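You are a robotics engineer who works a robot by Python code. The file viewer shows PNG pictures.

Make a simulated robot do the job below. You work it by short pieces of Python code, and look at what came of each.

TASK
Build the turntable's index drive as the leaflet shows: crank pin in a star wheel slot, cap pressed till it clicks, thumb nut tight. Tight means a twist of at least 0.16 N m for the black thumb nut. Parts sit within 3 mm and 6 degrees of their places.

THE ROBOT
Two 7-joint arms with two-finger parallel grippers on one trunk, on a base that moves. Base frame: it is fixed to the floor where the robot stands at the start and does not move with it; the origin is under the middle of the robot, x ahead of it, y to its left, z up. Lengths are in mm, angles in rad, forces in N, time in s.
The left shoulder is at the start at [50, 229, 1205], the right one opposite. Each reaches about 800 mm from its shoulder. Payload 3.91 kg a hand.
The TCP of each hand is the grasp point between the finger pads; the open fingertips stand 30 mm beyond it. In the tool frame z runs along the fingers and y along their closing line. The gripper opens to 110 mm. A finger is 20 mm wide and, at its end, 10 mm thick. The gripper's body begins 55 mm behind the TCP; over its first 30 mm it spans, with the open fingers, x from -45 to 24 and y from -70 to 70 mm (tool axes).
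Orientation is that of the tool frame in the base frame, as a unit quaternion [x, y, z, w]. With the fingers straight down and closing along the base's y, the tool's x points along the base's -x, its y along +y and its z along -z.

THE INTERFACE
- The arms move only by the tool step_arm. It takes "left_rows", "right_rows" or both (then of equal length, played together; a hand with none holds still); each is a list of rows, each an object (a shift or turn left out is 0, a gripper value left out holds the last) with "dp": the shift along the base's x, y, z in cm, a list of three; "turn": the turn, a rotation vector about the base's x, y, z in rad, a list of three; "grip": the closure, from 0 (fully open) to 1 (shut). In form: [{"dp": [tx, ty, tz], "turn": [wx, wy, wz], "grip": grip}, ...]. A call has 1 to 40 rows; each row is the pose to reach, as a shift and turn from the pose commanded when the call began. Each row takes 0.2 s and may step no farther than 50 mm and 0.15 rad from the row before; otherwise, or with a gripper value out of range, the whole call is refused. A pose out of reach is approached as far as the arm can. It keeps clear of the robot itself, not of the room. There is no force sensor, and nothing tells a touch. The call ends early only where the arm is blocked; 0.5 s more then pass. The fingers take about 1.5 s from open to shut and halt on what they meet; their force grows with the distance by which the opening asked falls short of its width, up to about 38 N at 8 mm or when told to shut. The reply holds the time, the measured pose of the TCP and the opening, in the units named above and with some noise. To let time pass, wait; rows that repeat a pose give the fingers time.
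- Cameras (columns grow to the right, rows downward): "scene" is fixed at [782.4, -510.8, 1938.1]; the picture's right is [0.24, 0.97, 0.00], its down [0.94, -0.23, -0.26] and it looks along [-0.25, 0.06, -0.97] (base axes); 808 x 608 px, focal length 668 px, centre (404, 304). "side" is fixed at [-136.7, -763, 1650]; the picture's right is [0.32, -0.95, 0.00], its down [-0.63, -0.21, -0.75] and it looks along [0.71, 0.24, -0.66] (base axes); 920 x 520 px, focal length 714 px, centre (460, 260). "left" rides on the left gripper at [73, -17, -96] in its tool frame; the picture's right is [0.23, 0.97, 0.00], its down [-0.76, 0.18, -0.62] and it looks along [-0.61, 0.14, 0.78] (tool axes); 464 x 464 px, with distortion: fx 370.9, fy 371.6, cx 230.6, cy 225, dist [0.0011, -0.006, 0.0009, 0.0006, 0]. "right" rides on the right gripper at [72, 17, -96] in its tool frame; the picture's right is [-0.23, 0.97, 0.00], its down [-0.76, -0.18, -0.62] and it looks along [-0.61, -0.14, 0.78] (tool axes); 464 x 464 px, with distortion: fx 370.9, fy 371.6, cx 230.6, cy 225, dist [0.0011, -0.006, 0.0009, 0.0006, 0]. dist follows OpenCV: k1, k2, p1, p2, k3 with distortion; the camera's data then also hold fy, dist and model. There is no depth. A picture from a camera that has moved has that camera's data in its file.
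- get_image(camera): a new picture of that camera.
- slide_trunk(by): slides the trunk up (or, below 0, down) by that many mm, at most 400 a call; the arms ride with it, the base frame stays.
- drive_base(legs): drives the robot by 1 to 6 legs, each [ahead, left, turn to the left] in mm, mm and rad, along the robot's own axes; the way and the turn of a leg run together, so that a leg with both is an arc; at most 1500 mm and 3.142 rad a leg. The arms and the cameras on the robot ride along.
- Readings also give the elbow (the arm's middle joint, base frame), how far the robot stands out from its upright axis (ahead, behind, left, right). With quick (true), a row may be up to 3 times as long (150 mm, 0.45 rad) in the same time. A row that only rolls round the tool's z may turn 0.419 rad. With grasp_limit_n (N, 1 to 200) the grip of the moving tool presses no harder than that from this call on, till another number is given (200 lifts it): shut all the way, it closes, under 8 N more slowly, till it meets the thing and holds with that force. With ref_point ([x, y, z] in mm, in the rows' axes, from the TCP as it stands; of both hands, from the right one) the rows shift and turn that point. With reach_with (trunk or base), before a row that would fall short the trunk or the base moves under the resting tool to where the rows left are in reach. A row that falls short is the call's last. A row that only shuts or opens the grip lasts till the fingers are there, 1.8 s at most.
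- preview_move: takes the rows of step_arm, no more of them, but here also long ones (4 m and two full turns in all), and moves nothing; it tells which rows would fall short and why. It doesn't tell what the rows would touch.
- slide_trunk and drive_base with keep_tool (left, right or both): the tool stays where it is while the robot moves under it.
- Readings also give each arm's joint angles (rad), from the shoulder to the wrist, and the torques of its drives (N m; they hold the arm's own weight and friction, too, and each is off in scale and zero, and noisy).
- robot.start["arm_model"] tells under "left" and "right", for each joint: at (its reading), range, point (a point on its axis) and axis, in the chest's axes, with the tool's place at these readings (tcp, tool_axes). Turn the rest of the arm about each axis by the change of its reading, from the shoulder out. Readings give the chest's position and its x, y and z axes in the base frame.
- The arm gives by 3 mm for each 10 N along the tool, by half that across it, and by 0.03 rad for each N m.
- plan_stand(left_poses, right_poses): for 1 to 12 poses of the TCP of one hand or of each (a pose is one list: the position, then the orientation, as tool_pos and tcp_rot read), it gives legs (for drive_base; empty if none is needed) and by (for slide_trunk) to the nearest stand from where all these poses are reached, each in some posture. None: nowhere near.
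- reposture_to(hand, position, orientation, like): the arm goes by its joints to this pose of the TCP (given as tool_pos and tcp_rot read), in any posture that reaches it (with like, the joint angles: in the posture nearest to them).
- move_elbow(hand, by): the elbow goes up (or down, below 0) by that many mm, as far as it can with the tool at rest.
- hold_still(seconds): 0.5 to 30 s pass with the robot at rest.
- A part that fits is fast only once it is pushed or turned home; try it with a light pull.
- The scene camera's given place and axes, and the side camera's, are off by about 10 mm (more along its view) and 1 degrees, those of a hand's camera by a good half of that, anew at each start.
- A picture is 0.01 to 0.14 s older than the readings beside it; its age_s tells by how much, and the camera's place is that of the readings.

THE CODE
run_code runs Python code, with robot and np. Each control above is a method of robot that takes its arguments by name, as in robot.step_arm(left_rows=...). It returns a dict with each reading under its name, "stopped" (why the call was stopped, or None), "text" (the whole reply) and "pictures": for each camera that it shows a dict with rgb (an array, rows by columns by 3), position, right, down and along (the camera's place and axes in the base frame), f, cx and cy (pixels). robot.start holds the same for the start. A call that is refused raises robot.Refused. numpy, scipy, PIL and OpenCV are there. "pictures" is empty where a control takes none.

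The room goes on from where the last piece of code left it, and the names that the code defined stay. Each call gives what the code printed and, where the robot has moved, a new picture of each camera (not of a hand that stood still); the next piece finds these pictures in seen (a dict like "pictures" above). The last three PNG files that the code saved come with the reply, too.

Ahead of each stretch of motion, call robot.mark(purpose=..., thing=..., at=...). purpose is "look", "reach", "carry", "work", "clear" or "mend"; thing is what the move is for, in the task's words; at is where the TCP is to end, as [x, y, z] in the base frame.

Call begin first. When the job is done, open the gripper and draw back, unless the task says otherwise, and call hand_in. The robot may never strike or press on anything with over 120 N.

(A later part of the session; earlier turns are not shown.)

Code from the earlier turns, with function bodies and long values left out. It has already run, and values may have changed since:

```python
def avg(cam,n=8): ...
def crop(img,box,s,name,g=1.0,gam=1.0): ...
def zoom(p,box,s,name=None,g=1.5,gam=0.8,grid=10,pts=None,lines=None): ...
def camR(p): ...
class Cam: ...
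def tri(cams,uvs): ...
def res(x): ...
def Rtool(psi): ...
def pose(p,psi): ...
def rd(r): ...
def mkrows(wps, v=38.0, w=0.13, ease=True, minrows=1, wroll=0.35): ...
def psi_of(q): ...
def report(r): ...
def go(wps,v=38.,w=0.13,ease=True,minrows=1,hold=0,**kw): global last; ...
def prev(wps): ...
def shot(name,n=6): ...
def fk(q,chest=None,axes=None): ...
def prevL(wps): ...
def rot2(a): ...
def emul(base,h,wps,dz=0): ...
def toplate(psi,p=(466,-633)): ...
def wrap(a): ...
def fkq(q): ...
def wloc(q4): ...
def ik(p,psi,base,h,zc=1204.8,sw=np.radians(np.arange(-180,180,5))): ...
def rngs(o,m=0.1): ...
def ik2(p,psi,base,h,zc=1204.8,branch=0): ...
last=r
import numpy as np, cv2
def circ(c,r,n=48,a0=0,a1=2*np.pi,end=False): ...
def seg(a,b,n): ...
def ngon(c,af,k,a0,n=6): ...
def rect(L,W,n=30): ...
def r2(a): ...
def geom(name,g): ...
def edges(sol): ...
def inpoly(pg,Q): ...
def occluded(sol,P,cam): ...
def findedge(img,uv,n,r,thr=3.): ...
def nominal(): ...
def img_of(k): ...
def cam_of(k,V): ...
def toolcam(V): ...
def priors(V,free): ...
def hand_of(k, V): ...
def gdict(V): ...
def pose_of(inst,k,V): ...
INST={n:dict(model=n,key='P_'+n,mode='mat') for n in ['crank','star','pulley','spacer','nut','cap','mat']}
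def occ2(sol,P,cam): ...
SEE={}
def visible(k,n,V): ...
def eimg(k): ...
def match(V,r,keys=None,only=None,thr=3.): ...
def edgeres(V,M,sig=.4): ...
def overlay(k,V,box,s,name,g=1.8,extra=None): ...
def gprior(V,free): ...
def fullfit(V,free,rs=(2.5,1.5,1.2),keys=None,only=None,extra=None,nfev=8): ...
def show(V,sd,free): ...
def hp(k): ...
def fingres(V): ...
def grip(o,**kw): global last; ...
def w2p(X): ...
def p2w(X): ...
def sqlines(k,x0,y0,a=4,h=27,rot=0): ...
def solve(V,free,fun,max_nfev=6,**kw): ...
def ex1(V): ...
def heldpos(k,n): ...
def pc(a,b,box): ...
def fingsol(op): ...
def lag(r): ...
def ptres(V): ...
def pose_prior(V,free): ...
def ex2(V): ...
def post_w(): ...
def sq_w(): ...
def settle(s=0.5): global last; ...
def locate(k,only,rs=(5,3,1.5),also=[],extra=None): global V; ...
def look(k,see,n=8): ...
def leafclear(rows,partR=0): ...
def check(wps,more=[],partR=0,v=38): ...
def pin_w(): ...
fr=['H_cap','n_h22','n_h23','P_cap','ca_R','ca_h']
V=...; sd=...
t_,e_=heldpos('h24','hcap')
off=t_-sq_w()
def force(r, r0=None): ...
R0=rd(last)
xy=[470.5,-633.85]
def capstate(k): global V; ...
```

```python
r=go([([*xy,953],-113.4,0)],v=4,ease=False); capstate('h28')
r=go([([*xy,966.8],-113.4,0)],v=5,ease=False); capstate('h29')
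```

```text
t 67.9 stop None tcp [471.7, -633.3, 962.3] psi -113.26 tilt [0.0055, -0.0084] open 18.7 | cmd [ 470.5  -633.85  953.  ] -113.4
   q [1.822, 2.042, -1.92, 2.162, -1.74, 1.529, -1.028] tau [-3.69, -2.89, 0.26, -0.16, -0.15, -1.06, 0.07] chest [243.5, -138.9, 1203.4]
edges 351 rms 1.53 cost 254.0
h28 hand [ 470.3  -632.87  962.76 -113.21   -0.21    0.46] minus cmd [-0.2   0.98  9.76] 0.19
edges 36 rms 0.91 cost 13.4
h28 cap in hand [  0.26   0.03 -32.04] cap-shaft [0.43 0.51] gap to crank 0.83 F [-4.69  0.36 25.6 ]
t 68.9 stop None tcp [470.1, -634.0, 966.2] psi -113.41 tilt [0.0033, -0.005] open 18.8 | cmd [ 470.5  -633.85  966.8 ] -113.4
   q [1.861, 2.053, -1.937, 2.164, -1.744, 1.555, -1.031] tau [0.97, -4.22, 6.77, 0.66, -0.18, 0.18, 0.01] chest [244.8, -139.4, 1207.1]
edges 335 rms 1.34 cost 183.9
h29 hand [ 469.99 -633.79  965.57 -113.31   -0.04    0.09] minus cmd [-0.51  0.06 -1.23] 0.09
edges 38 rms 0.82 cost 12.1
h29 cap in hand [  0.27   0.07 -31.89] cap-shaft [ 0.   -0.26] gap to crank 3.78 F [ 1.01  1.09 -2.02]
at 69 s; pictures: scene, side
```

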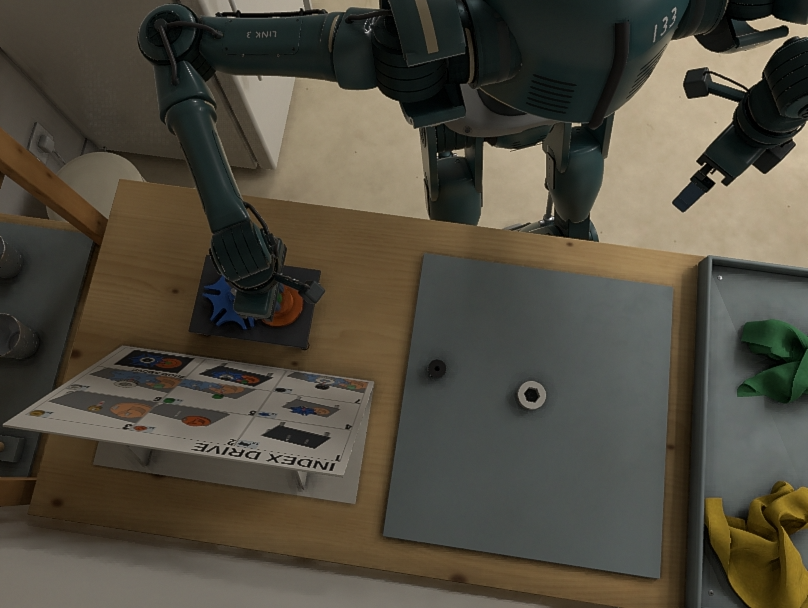

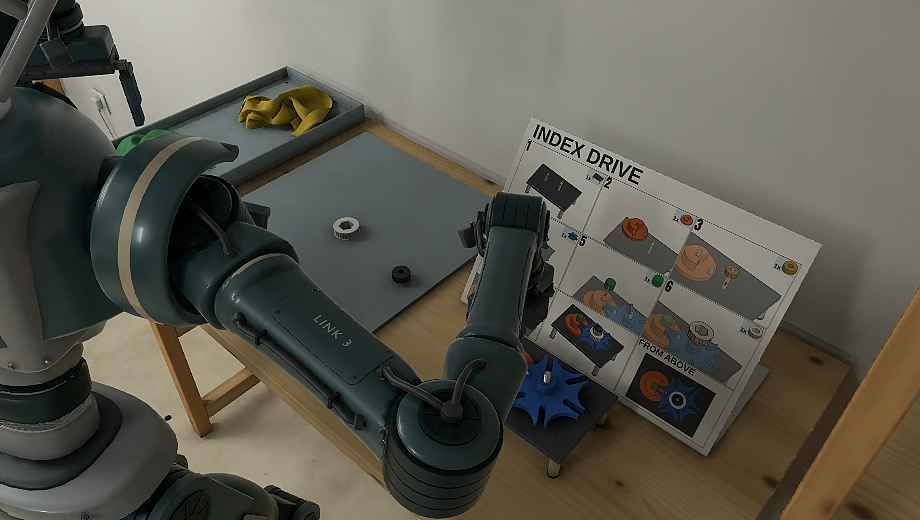

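```python
V['H_cap'][2]=-31.95
robot.mark(purpose='mend',thing='cap',at=[470.5,-633.85,962])
r=go([([*xy,982],-113.4,0)],v=8,ease=False); capstate('h30'); overlay('h30',V,(170,135,270,245),9,'a.png')
r=go([([*xy,974],-113.4,0),([*xy,967],-113.4,0)],v=4,ease=False); print(force(last,R0))
if lag(r)<2:
    r=go([([*xy,954.5],-113.4,0)],v=3.2,ease=False,hold=1); capstate('h31'); overlay('h31',V,(130,60,330,300),5,'b.png')
```

```text
t 69.7 stop None tcp [469.2, -632.9, 981.8] psi -113.51 tilt [0.0016, -0.0061] open 18.8 | cmd [ 470.5  -633.85  982.  ] -113.4
   q [1.861, 2.054, -1.88, 2.176, -1.714, 1.604, -1.03] tau [0.99, -4.41, 6.79, 1.18, 0.1, 0.03, 0.02] chest [244.9, -139.8, 1207.1]
edges 363 rms 1.33 cost 211.1
h30 hand [ 469.5  -633.59  981.59 -113.36   -0.05    0.03] minus cmd [-1.    0.26 -0.41] 0.04
edges 39 rms 0.77 cost 10.8
h30 cap in hand [  0.27   0.09 -31.92] cap-shaft [-0.5  -0.07] gap to crank 19.78 F [ 0.53 -0.49 -2.41]
t 70.9 stop None tcp [470.8, -633.6, 966.5] psi -113.51 tilt [0.0016, -0.0061] open 18.8 | cmd [ 470.5  -633.85  967.  ] -113.4
   q [1.841, 2.047, -1.922, 2.166, -1.737, 1.55, -1.028] tau [0.74, -4.01, 6.22, 1.23, -0.11, -0.07, 0.02] chest [244.8, -139.8, 1207.1]
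[ 0.02 -0.02  0.08]
t 72.0 stop None tcp [470.7, -633.0, 962.1] psi -113.42 tilt [0.0055, -0.0084] open 18.8 | cmd [ 470.5  -633.85  954.5 ] -113.4
   q [1.836, 2.046, -1.925, 2.164, -1.744, 1.536, -1.028] tau [-3.17, -2.98, 1.48, 0.16, -0.08, -0.57, 0.06] chest [243.4, -138.7, 1203.9]
edges 333 rms 1.41 cost 200.1
h31 hand [ 470.24 -633.2   962.24 -113.25   -0.2     0.44] minus cmd [-0.26  0.65  7.74] 0.15
edges 39 rms 0.88 cost 13.7
h31 cap in hand [  0.26   0.05 -31.81] cap-shaft [0.38 0.18] gap to crank 0.54 F [-2.29  0.18 19.4 ]
at 72 s; pictures: scene, right, side, a.png, b.png
```

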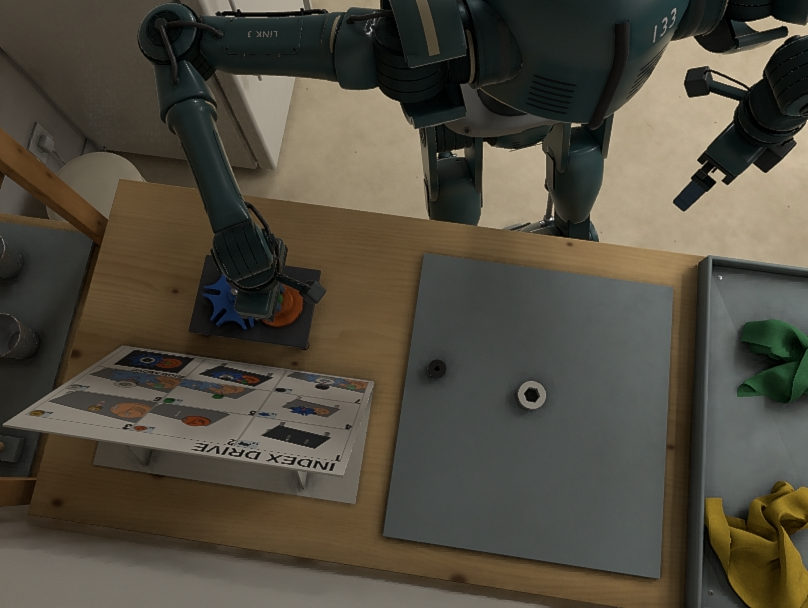

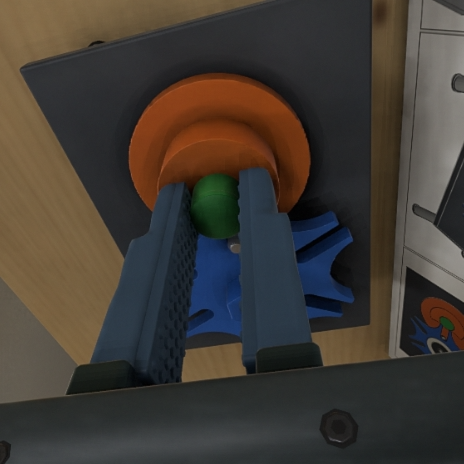

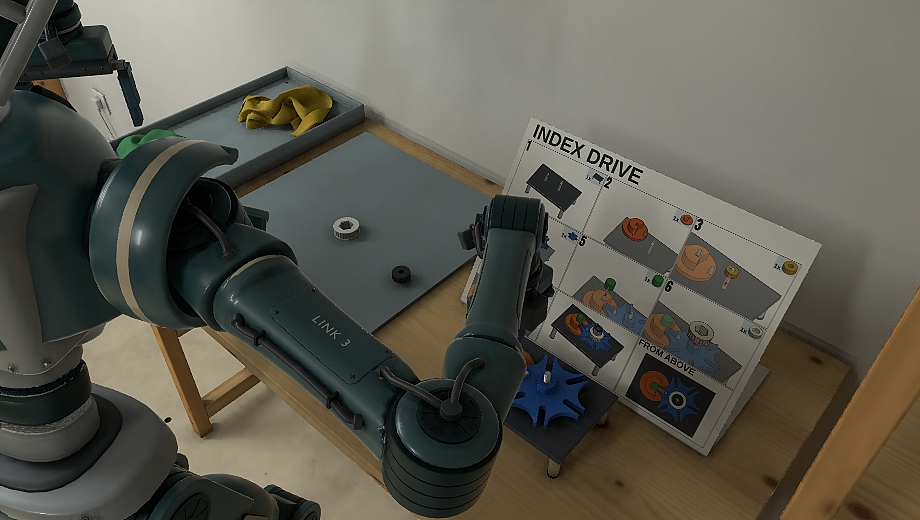

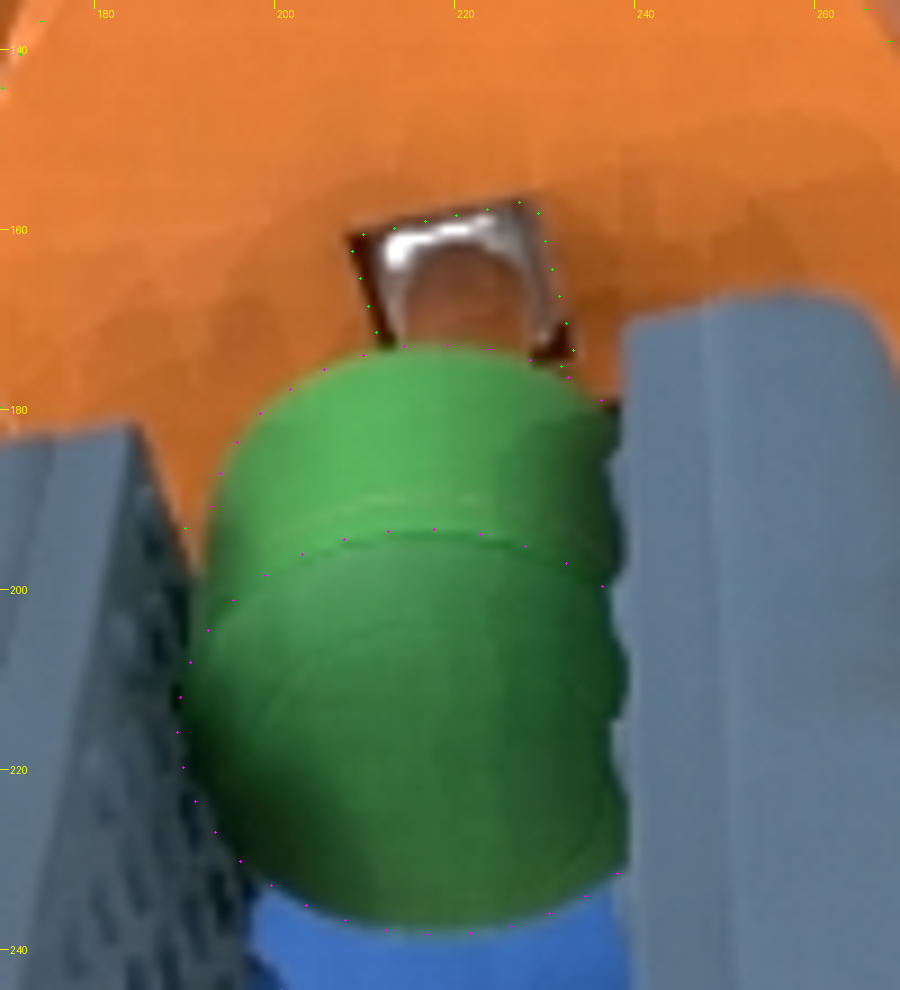

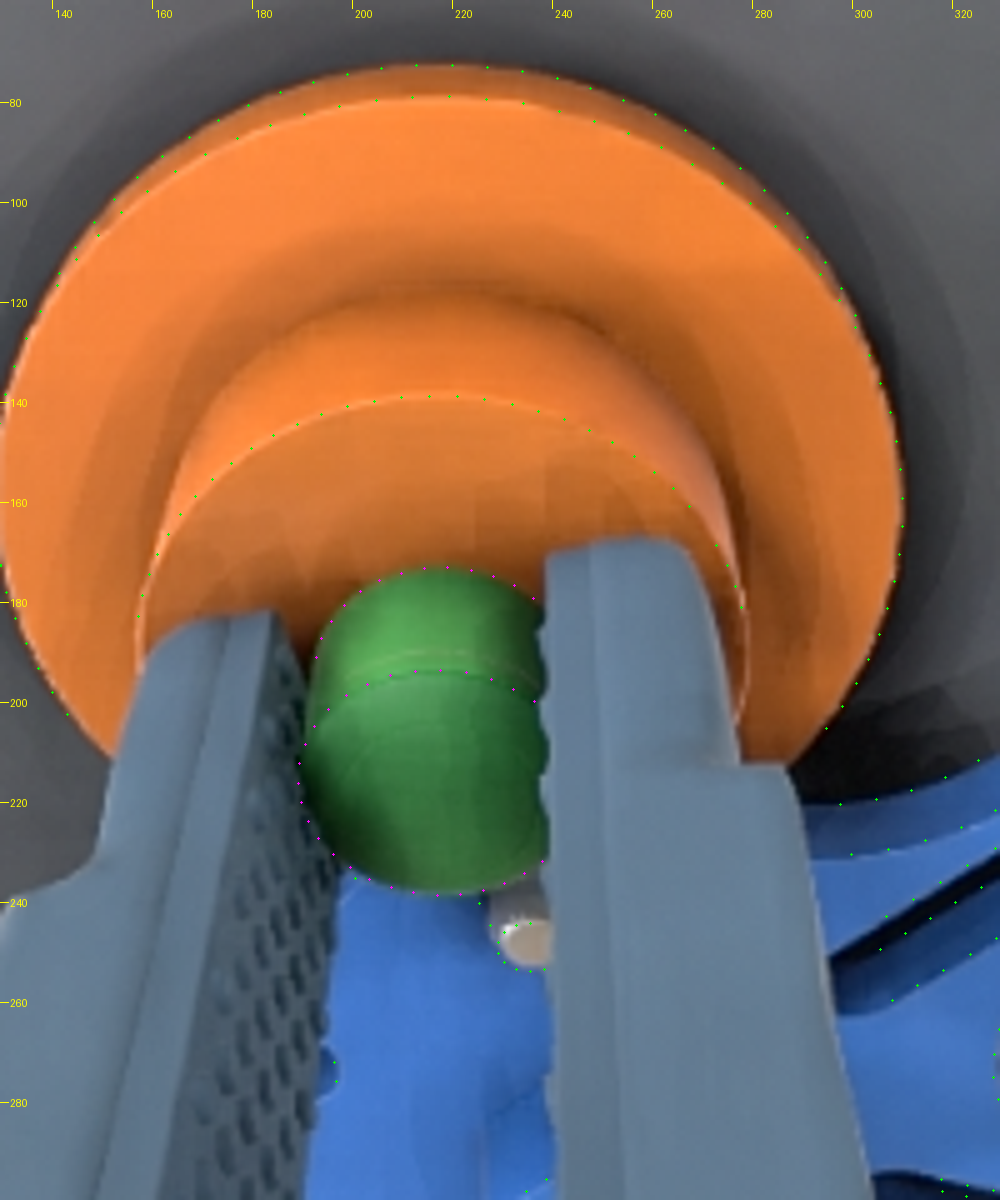

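```python
robot.mark(purpose='work',thing='cap',at=[470.5,-633.85,965.5])
r=go([([*xy,965.8],-113.4,0)],v=4,ease=False); capstate('h32')
```

```text
t 73.1 stop None tcp [470.4, -632.8, 966.1] psi -113.41 tilt [0.0022, -0.0033] open 18.8 | cmd [ 470.5  -633.85  965.8 ] -113.4
   q [1.833, 2.047, -1.908, 2.166, -1.73, 1.552, -1.03] tau [1.68, -3.83, 6.89, 0.56, -0.25, 0.27, 0.02] chest [244.2, -139.6, 1203.6]
edges 351 rms 1.56 cost 237.0
h32 hand [ 470.09 -633.73  965.42 -113.34   -0.01    0.07] minus cmd [-0.41  0.12 -0.38] 0.06
edges 39 rms 0.77 cost 11.5
h32 cap in hand [  0.27   0.08 -31.86] cap-shaft [ 0.1 -0.2] gap to crank 3.67 F [ 1.37  1.49 -2.83]
at 73 s; pictures: scene, right, side
```

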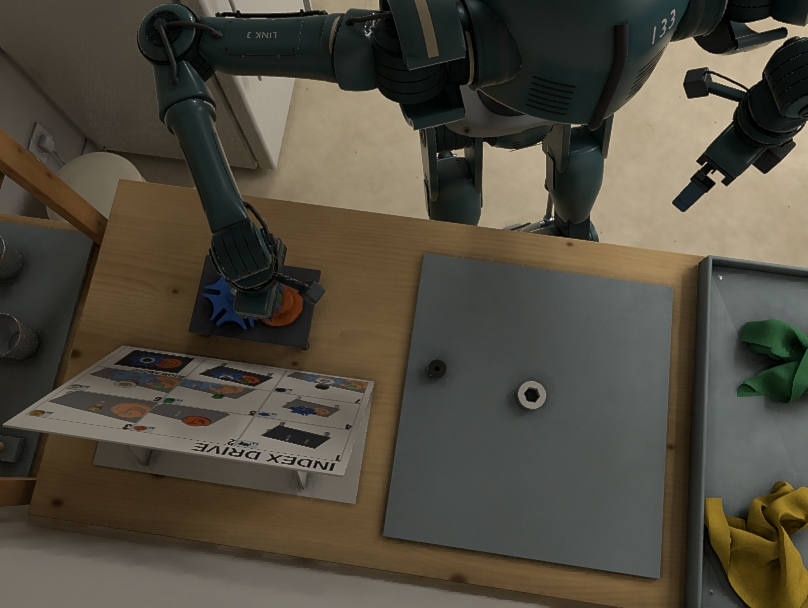

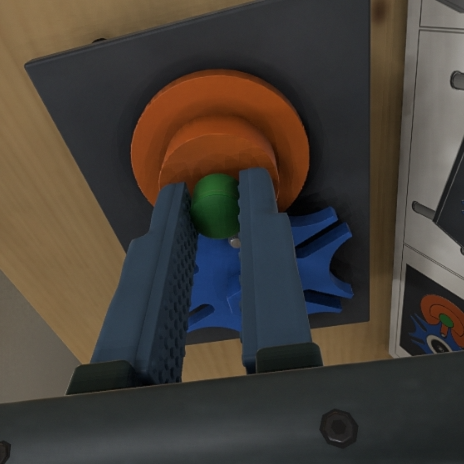

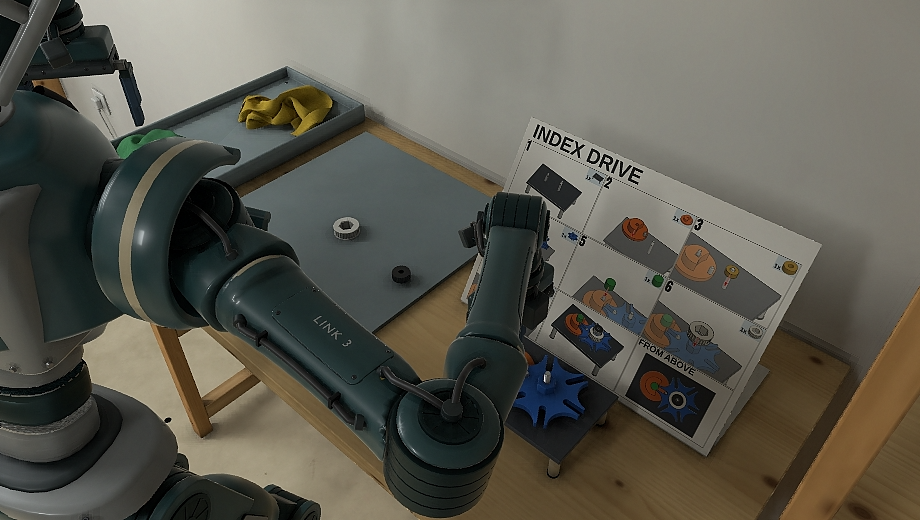

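```python
robot.mark(purpose='mend',thing='cap',at=[470.5,-633.85,982])
r=go([([*xy,980],-113.4,0)],v=8,ease=False)
r=go([([*xy,973],-113.4,0),([*xy,963],-113.4,0)],v=4.5,ease=False); print(force(last,R0))
assert lag(r)<3
grip(30)
r=go([([*xy,983],-113.4,30)],v=10,ease=False)
V['W_cap']=np.r_[sq_w()[:2],931.5,0]; INST['wcap']=dict(model='cap',key='W_cap',mode='world')
look('h33',['wcap','plate','wcrank','wstar'],8); locate('h33',['plate','wcrank','wstar'],rs=(3,1.5))
def capw(k):
    global V
    V,sd,M=fullfit(V,['W_cap'],rs=(4,2,1.2),keys=[k],only=['wcap'],extra=lambda V:np.r_[(V['W_cap'][:2]-sq_w()[:2])/.15,V['W_cap'][3]/.01])
    print(k,'cap',V['W_cap'][:3],'gap %.2f'%(V['W_cap'][2]-V['W_crank'][2]-V['cr_H'][0]))
capw('h33'); overlay('h33',V,(150,100,300,260),7,'a.png')
```

```text
t 73.9 stop None tcp [471.4, -633.7, 980.0] psi -113.51 tilt [0.0005, -0.0044] open 18.8 | cmd [ 470.5  -633.85  980.  ] -113.4
   q [1.834, 2.049, -1.854, 2.171, -1.702, 1.597, -1.031] tau [1.54, -2.89, 6.68, 0.9, 0.14, 0.09, -0.01] chest [244.3, -139.8, 1203.7]
t 75.1 stop None tcp [470.7, -634.4, 962.6] psi -113.26 tilt [-0.0005, 0.0044] open 18.8 | cmd [ 470.5  -633.85  963.  ] -113.4
   q [1.862, 2.053, -1.946, 2.159, -1.742, 1.548, -1.038] tau [-0.23, -3.57, 6.08, 0.52, -0.52, -0.15, 0.07] chest [243.5, -140.6, 1206.9]
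[-0.36  2.14  2.28]
t 75.7 stop None tcp [470.5, -633.5, 963.0] psi -113.26 tilt [0.0017, 0.0011] open 30.4 | cmd [ 470.5  -633.85  963.  ] -113.4
   q [1.861, 2.053, -1.948, 2.157, -1.745, 1.545, -1.04] tau [0.94, -3.27, 6.62, 1.78, 0.04, -0.03, 0.06] chest [244.9, -139.9, 1207.8]
t 76.5 stop None tcp [468.5, -632.5, 982.6] psi -113.26 tilt [0.0, 0.0] open 30.4 | cmd [ 470.5  -633.85  983.  ] -113.4
   q [1.861, 2.058, -1.878, 2.173, -1.707, 1.604, -1.037] tau [0.68, -4.3, 6.17, 0.84, 0.06, -0.1, 0.05] chest [245.0, -140.1, 1207.9]
edges 412 rms 1.43 cost 251.1
h33 hand [ 468.75 -633.88  982.2  -113.29    0.26   -0.02] minus cmd [-1.75 -0.03 -0.8 ] 0.11
edges 52 rms 0.87 cost 19.8
h33 cap [ 470.22 -633.59  931.4 ] gap 1.51
at 76 s; pictures: scene, right, side, a.png
```

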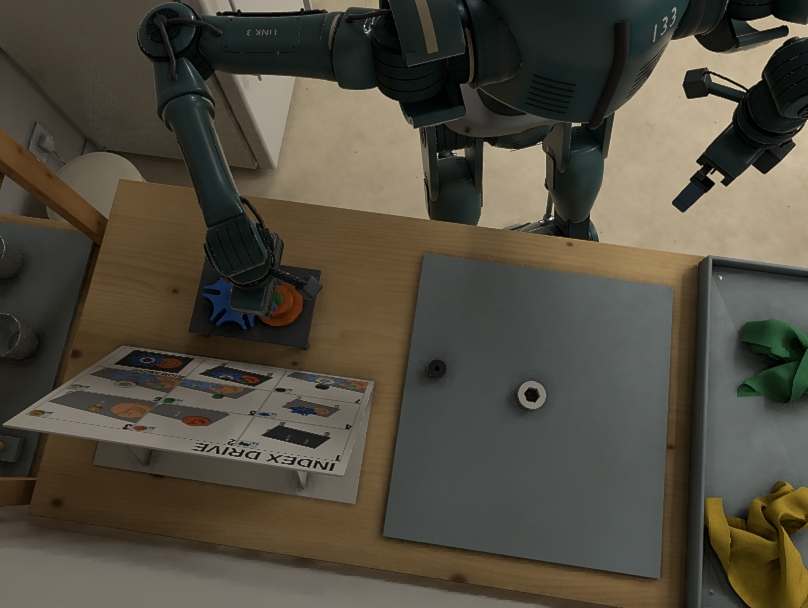

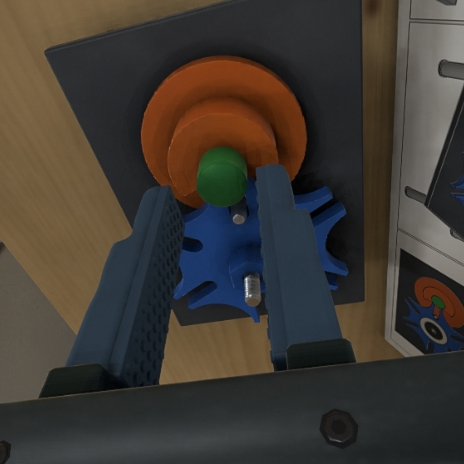

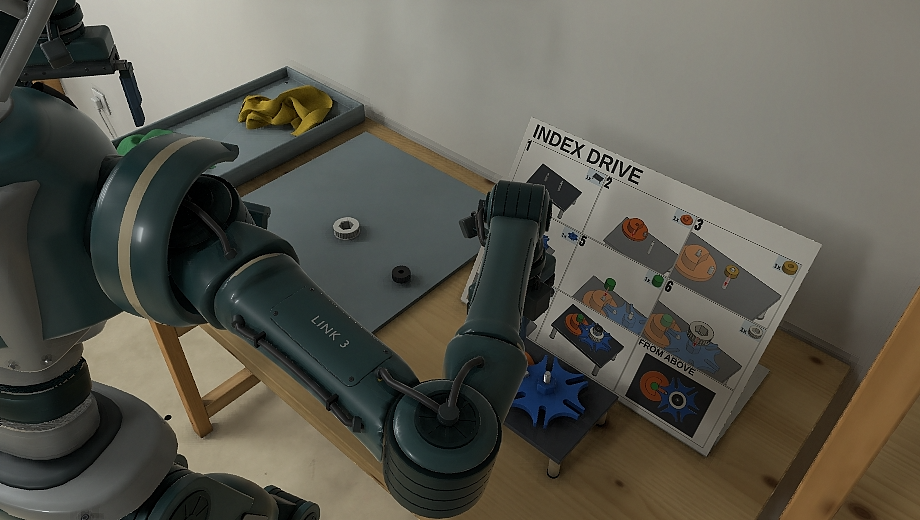

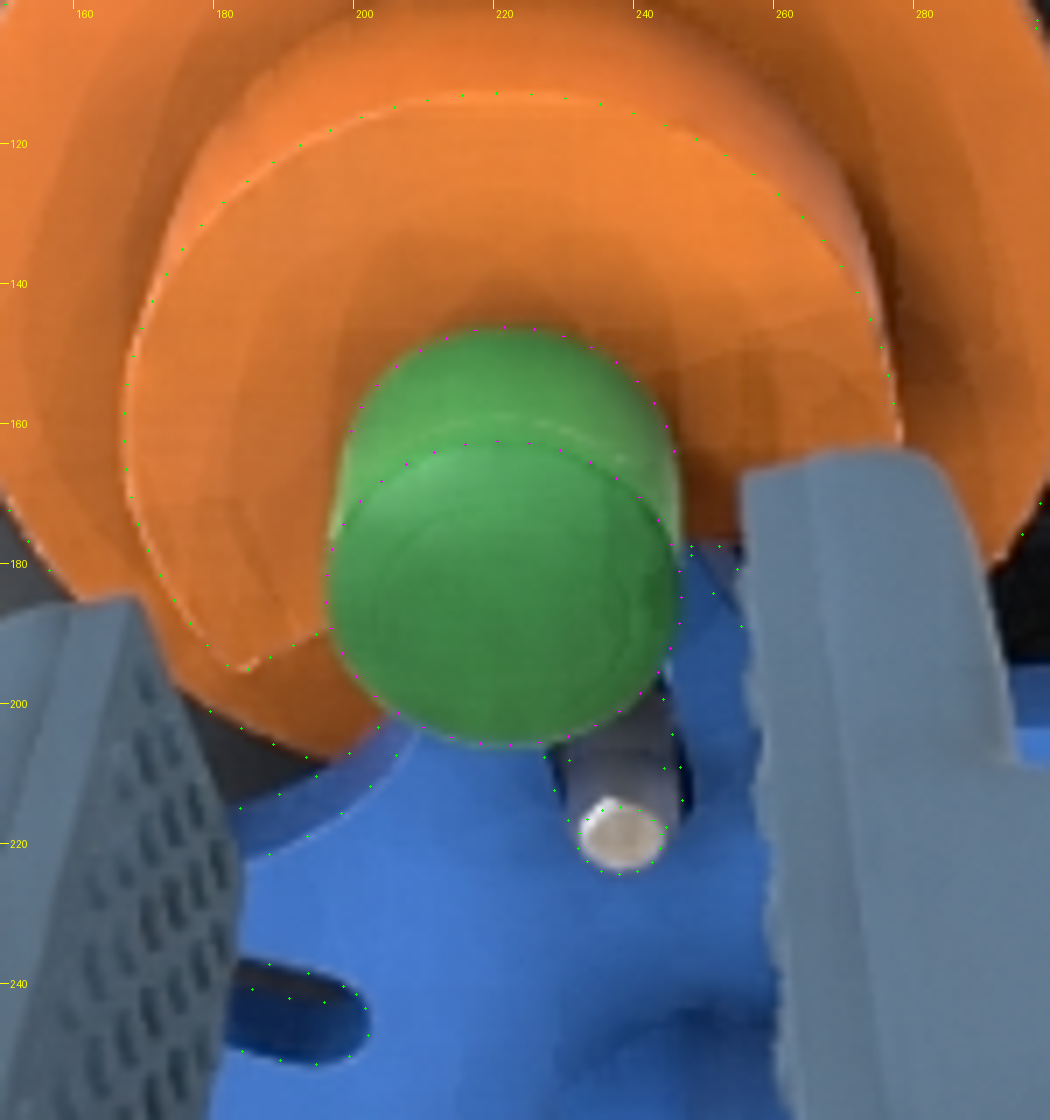

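```python
robot.mark(purpose='work',thing='cap',at=[470.5,-633.85,974])
grip(0); R0=rd(last)
r=go([([*xy,974],-113.4,0)],v=4.5,ease=False); print(force(last,R0))
look('h34',['wcap','plate','wcrank','wstar'],6); locate('h34',['plate','wcrank'],rs=(3,1.5))
r=go([([*xy,963],-113.4,0)],v=3.7,ease=False); print(force(last,R0))
look('h35',['wcap','plate','wcrank','wstar'],6); locate('h35',['plate','wcrank'],rs=(3,1.5)); overlay('h35',V,(130,90,310,270),6,'a.png')
```

```text
t 77.2 stop None tcp [468.8, -632.8, 982.6] psi -113.26 tilt [0.0, 0.0] open 0.0 | cmd [ 470.5  -633.85  983.  ] -113.4
   q [1.861, 2.056, -1.878, 2.171, -1.707, 1.604, -1.038] tau [1.02, -4.23, 6.36, 1.23, 0.05, -0.04, 0.04] chest [245.0, -140.1, 1207.9]
t 77.9 stop None tcp [468.8, -634.2, 977.2] psi -113.41 tilt [0.0039, -0.0022] open 0.0 | cmd [ 470.5  -633.85  974.  ] -113.4
   q [1.85, 2.054, -1.892, 2.168, -1.719, 1.58, -1.037] tau [-1.43, -3.82, 3.41, 0.87, 0.07, -0.42, 0.01] chest [244.5, -139.2, 1207.4]
[-1.78 -0.31 11.98]
edges 234 rms 0.83 cost 55.6
h34 hand [ 469.04 -634.11  977.35 -113.35    0.12    0.21] minus cmd [-1.46 -0.26  3.35] 0.05
t 78.8 stop None tcp [470.1, -633.2, 975.0] psi -113.42 tilt [0.0044, -0.0067] open 0.0 | cmd [ 470.5  -633.85  963.  ] -113.4
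   q [1.852, 2.049, -1.892, 2.164, -1.721, 1.583, -1.037] tau [-5.66, -3.78, -2.93, 0.09, 0.22, -2.07, 0.04] chest [241.4, -138.5, 1204.9]
[-10.    -1.53  39.81]
edges 250 rms 1.2 cost 126.4
h35 hand [ 468.85 -633.78  976.51 -113.43   -0.08    0.57] minus cmd [-1.65  0.07 13.51] -0.03
at 79 s; pictures: scene, right, side, a.png
```

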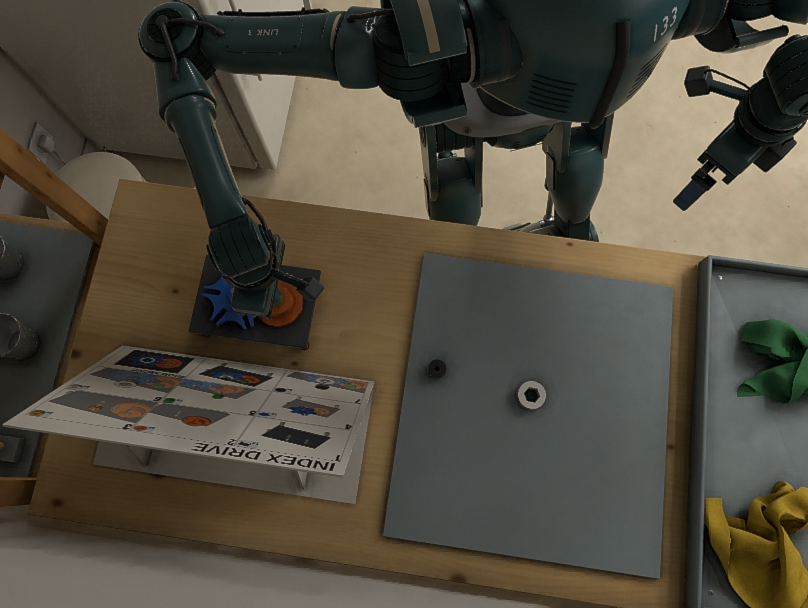

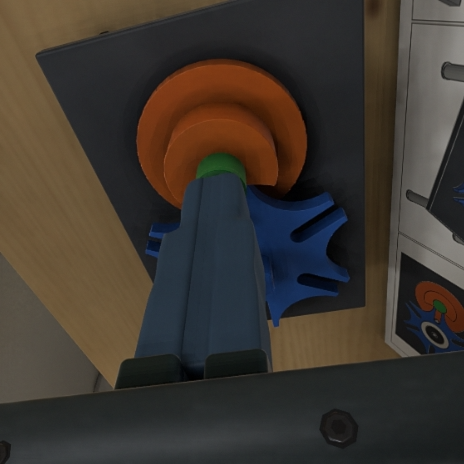

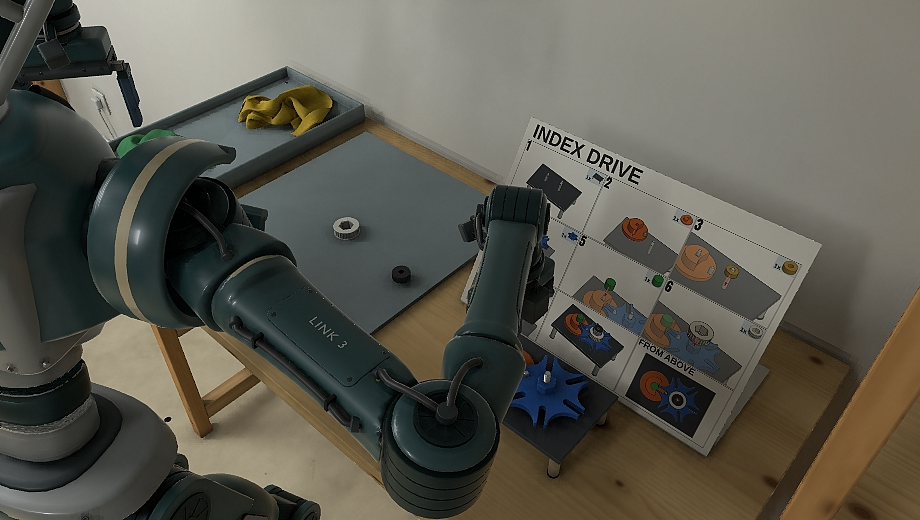

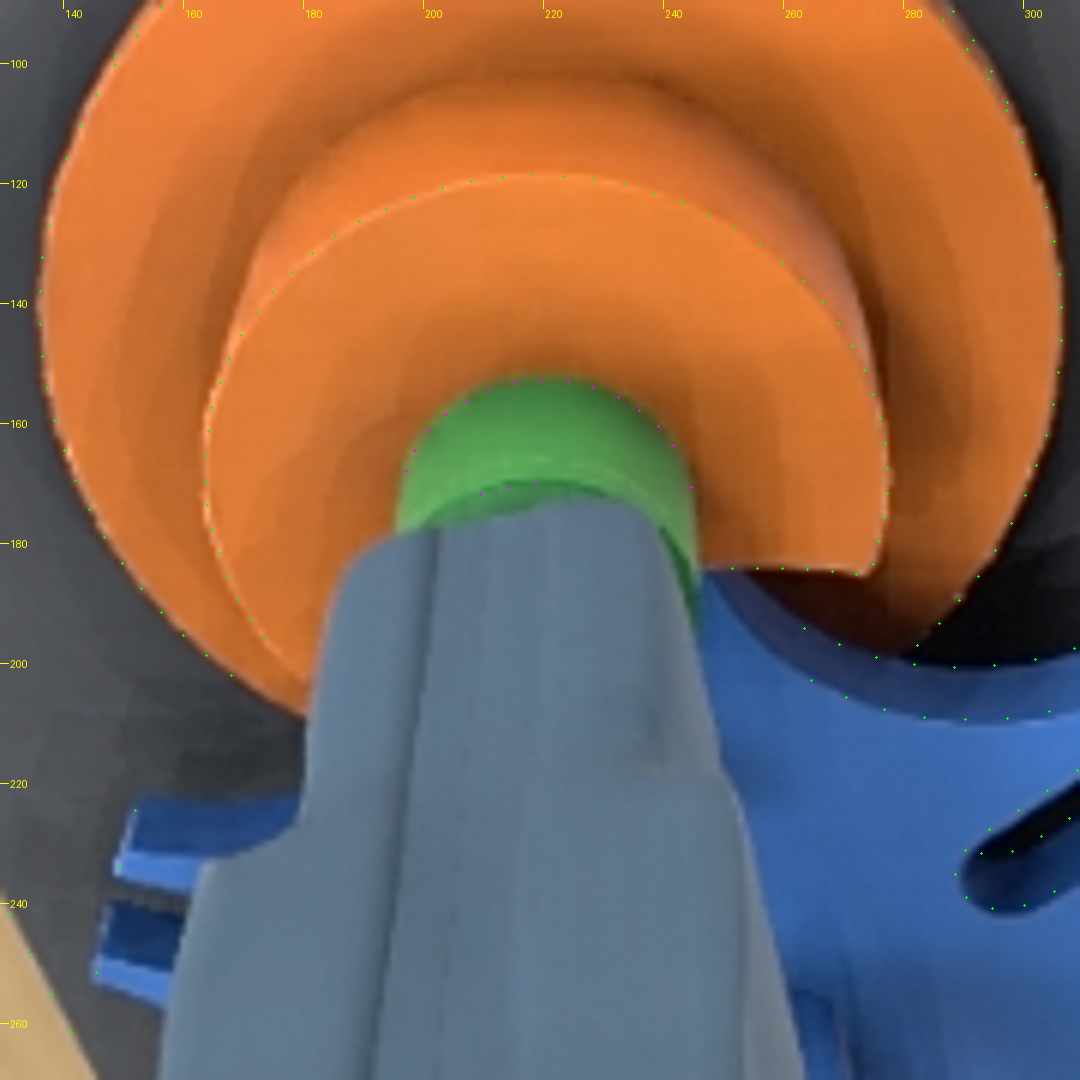

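```python
capw('h34'); capw('h35')
r=go([([*xy,979],-113.4,0),([*xy,982],-113.4,12)],v=8,ease=False); grip(30)
look('h36',['wcap','plate','wcrank','wstar'],10); locate('h36',['plate','wcrank'],rs=(3,1.5)); capw('h36')
locate('h33',['plate','wcrank'],rs=(3,1.5)); Wc=V['W_cap'].copy(); capw('h33'); V['W_cap']=Wc
overlay('h36',V,(150,100,300,260),7,'a.png')
```

```text
edges 22 rms 0.36 cost 3.7
h34 cap [ 470.05 -633.86  930.6 ] gap 0.71
edges 20 rms 0.39 cost 3.7
h35 cap [ 469.95 -633.78  930.08] gap 0.19
t 80.0 stop None tcp [470.6, -633.3, 983.2] psi -113.41 tilt [-0.0028, 0.0006] open 12.0 | cmd [ 470.5  -633.85  982.  ] -113.4
   q [1.845, 2.046, -1.861, 2.171, -1.698, 1.606, -1.03] tau [1.59, -3.69, 6.42, 1.27, 0.05, -0.11, 0.02] chest [243.2, -139.7, 1204.9]
t 80.8 stop None tcp [470.6, -633.3, 983.5] psi -113.41 tilt [0.0, 0.0] open 29.9 | cmd [ 470.5  -633.85  982.  ] -113.4
   q [1.845, 2.046, -1.861, 2.171, -1.698, 1.606, -1.03] tau [1.28, -3.54, 6.38, 1.32, 0.06, -0.07, 0.03] chest [243.2, -139.7, 1204.9]
edges 251 rms 1.22 cost 115.7
h36 hand [ 470.29 -633.72  982.5  -113.46    0.06    0.08] minus cmd [-0.21  0.13  0.5 ] -0.06
edges 52 rms 0.72 cost 15.4
h36 cap [ 470.18 -633.65  930.74] gap 0.85
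edges 249 rms 1.18 cost 114.6
h33 hand [ 468.58 -633.79  982.45 -113.46    0.24    0.16] minus cmd [-1.92  0.06 -0.55] -0.06
edges 52 rms 0.89 cost 20.6
h33 cap [ 470.2  -633.54  931.76] gap 1.87
at 81 s; pictures: scene, right, side, a.png
```

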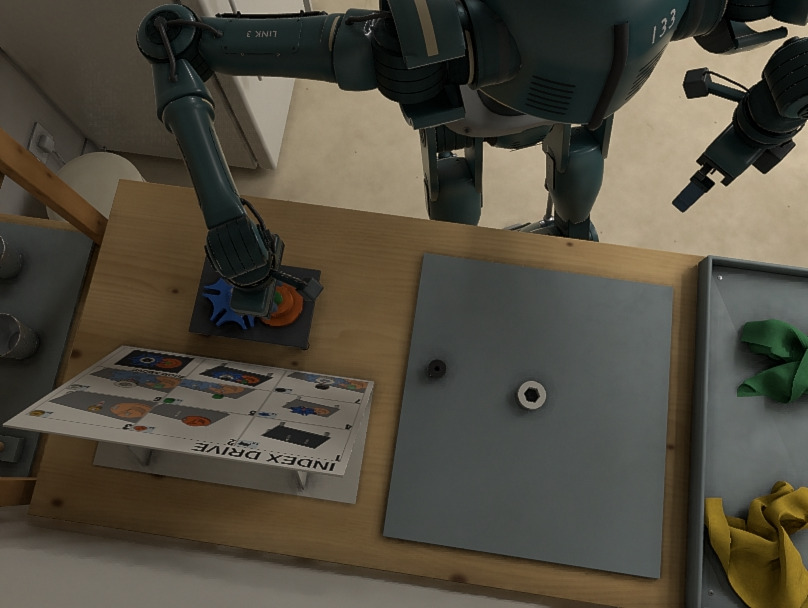

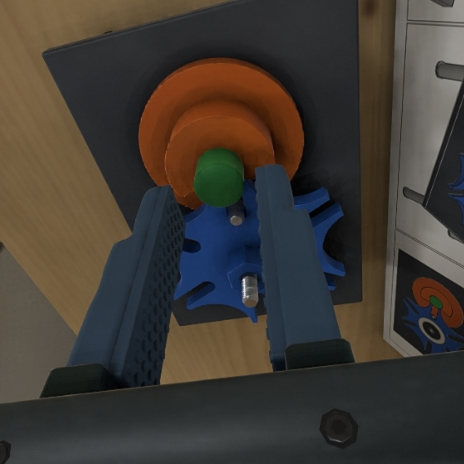

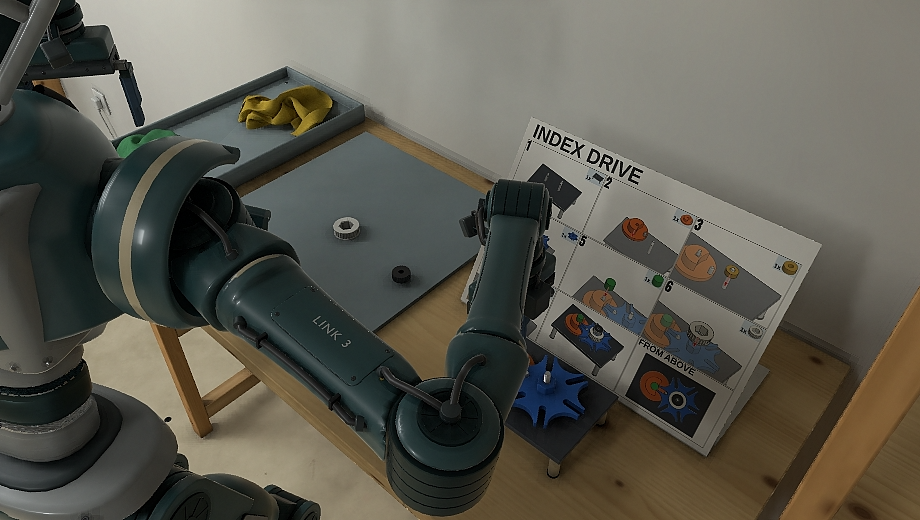

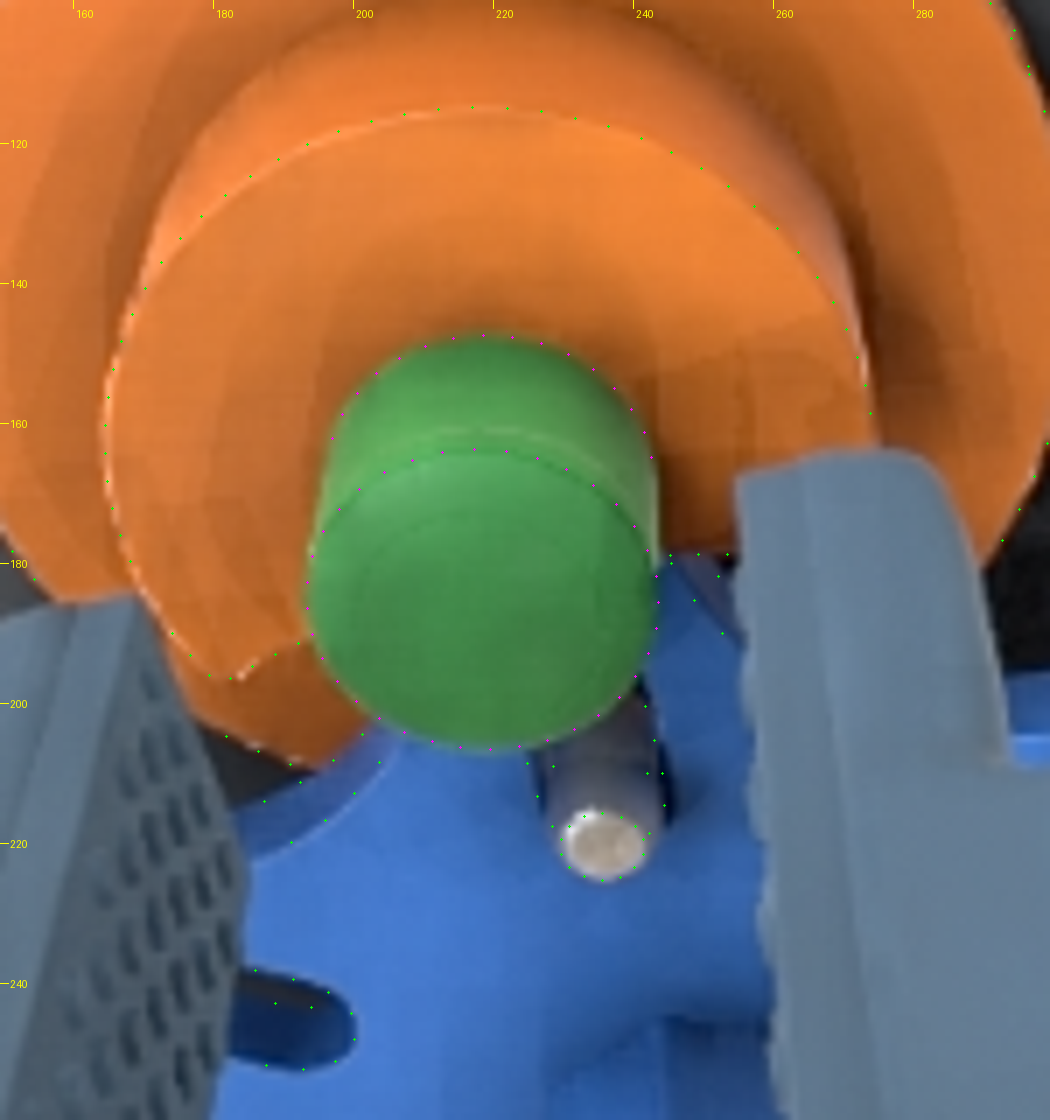

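```python
r=go([([*xy,964.5],-113.4,26)],v=9,ease=False)
grip(0,grasp_limit_n=6); R0=rd(last)
look('h37',['wcap','plate','wcrank','wstar'],6); locate('h37',['plate','wcrank'],rs=(3,1.5)); capw('h37')
r=go([([*xy,969],-113.4,0)],v=2.3,ease=False); print(force(last,R0))
look('h38',['wcap','plate','wcrank','wstar'],6); locate('h38',['plate','wcrank'],rs=(3,1.5)); capw('h38'); overlay('h38',V,(150,120,300,270),7,'a.png')
```

```text
t 81.8 stop None tcp [471.7, -632.9, 965.8] psi -113.41 tilt [0.0, 0.0] open 25.8 | cmd [ 470.5  -633.85  964.5 ] -113.4
   q [1.822, 2.04, -1.908, 2.161, -1.728, 1.541, -1.03] tau [1.09, -3.41, 6.49, 1.66, 0.09, -0.03, 0.0] chest [243.2, -139.6, 1204.9]
t 83.2 stop None tcp [471.3, -632.7, 965.9] psi -113.41 tilt [-0.0039, 0.0022] open 19.2 | cmd [ 470.5  -633.85  964.5 ] -113.4
   q [1.82, 2.039, -1.908, 2.159, -1.726, 1.543, -1.028] tau [1.57, -3.64, 7.2, 1.43, -0.25, -0.66, 0.0] chest [242.9, -139.6, 1204.9]
edges 183 rms 1.29 cost 88.9
h37 hand [ 470.74 -632.75  964.75 -113.52   -0.17   -0.14] minus cmd [0.24 1.1  0.25] -0.12
edges 25 rms 0.59 cost 7.5
h37 cap [ 469.71 -633.67  928.9 ] gap -1.00
t 84.1 stop None tcp [470.9, -634.1, 969.7] psi -113.41 tilt [-0.0028, 0.0006] open 19.2 | cmd [ 470.5  -633.85  969.  ] -113.4
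   q [1.869, 2.049, -1.93, 2.162, -1.735, 1.571, -1.033] tau [0.68, -4.18, 7.0, 0.99, 0.03, -0.04, -0.02] chest [243.4, -139.9, 1206.4]
[ 2.89 -0.21 -1.03]
edges 240 rms 1.08 cost 108.0
h38 hand [ 470.18 -633.67  969.6  -113.55    0.11    0.28] minus cmd [-0.32  0.18  0.6 ] -0.15
edges 15 rms 1.12 cost 8.8
h38 cap [ 469.98 -633.76  929.17] gap -0.73
at 84 s; pictures: scene, right, side, a.png
```

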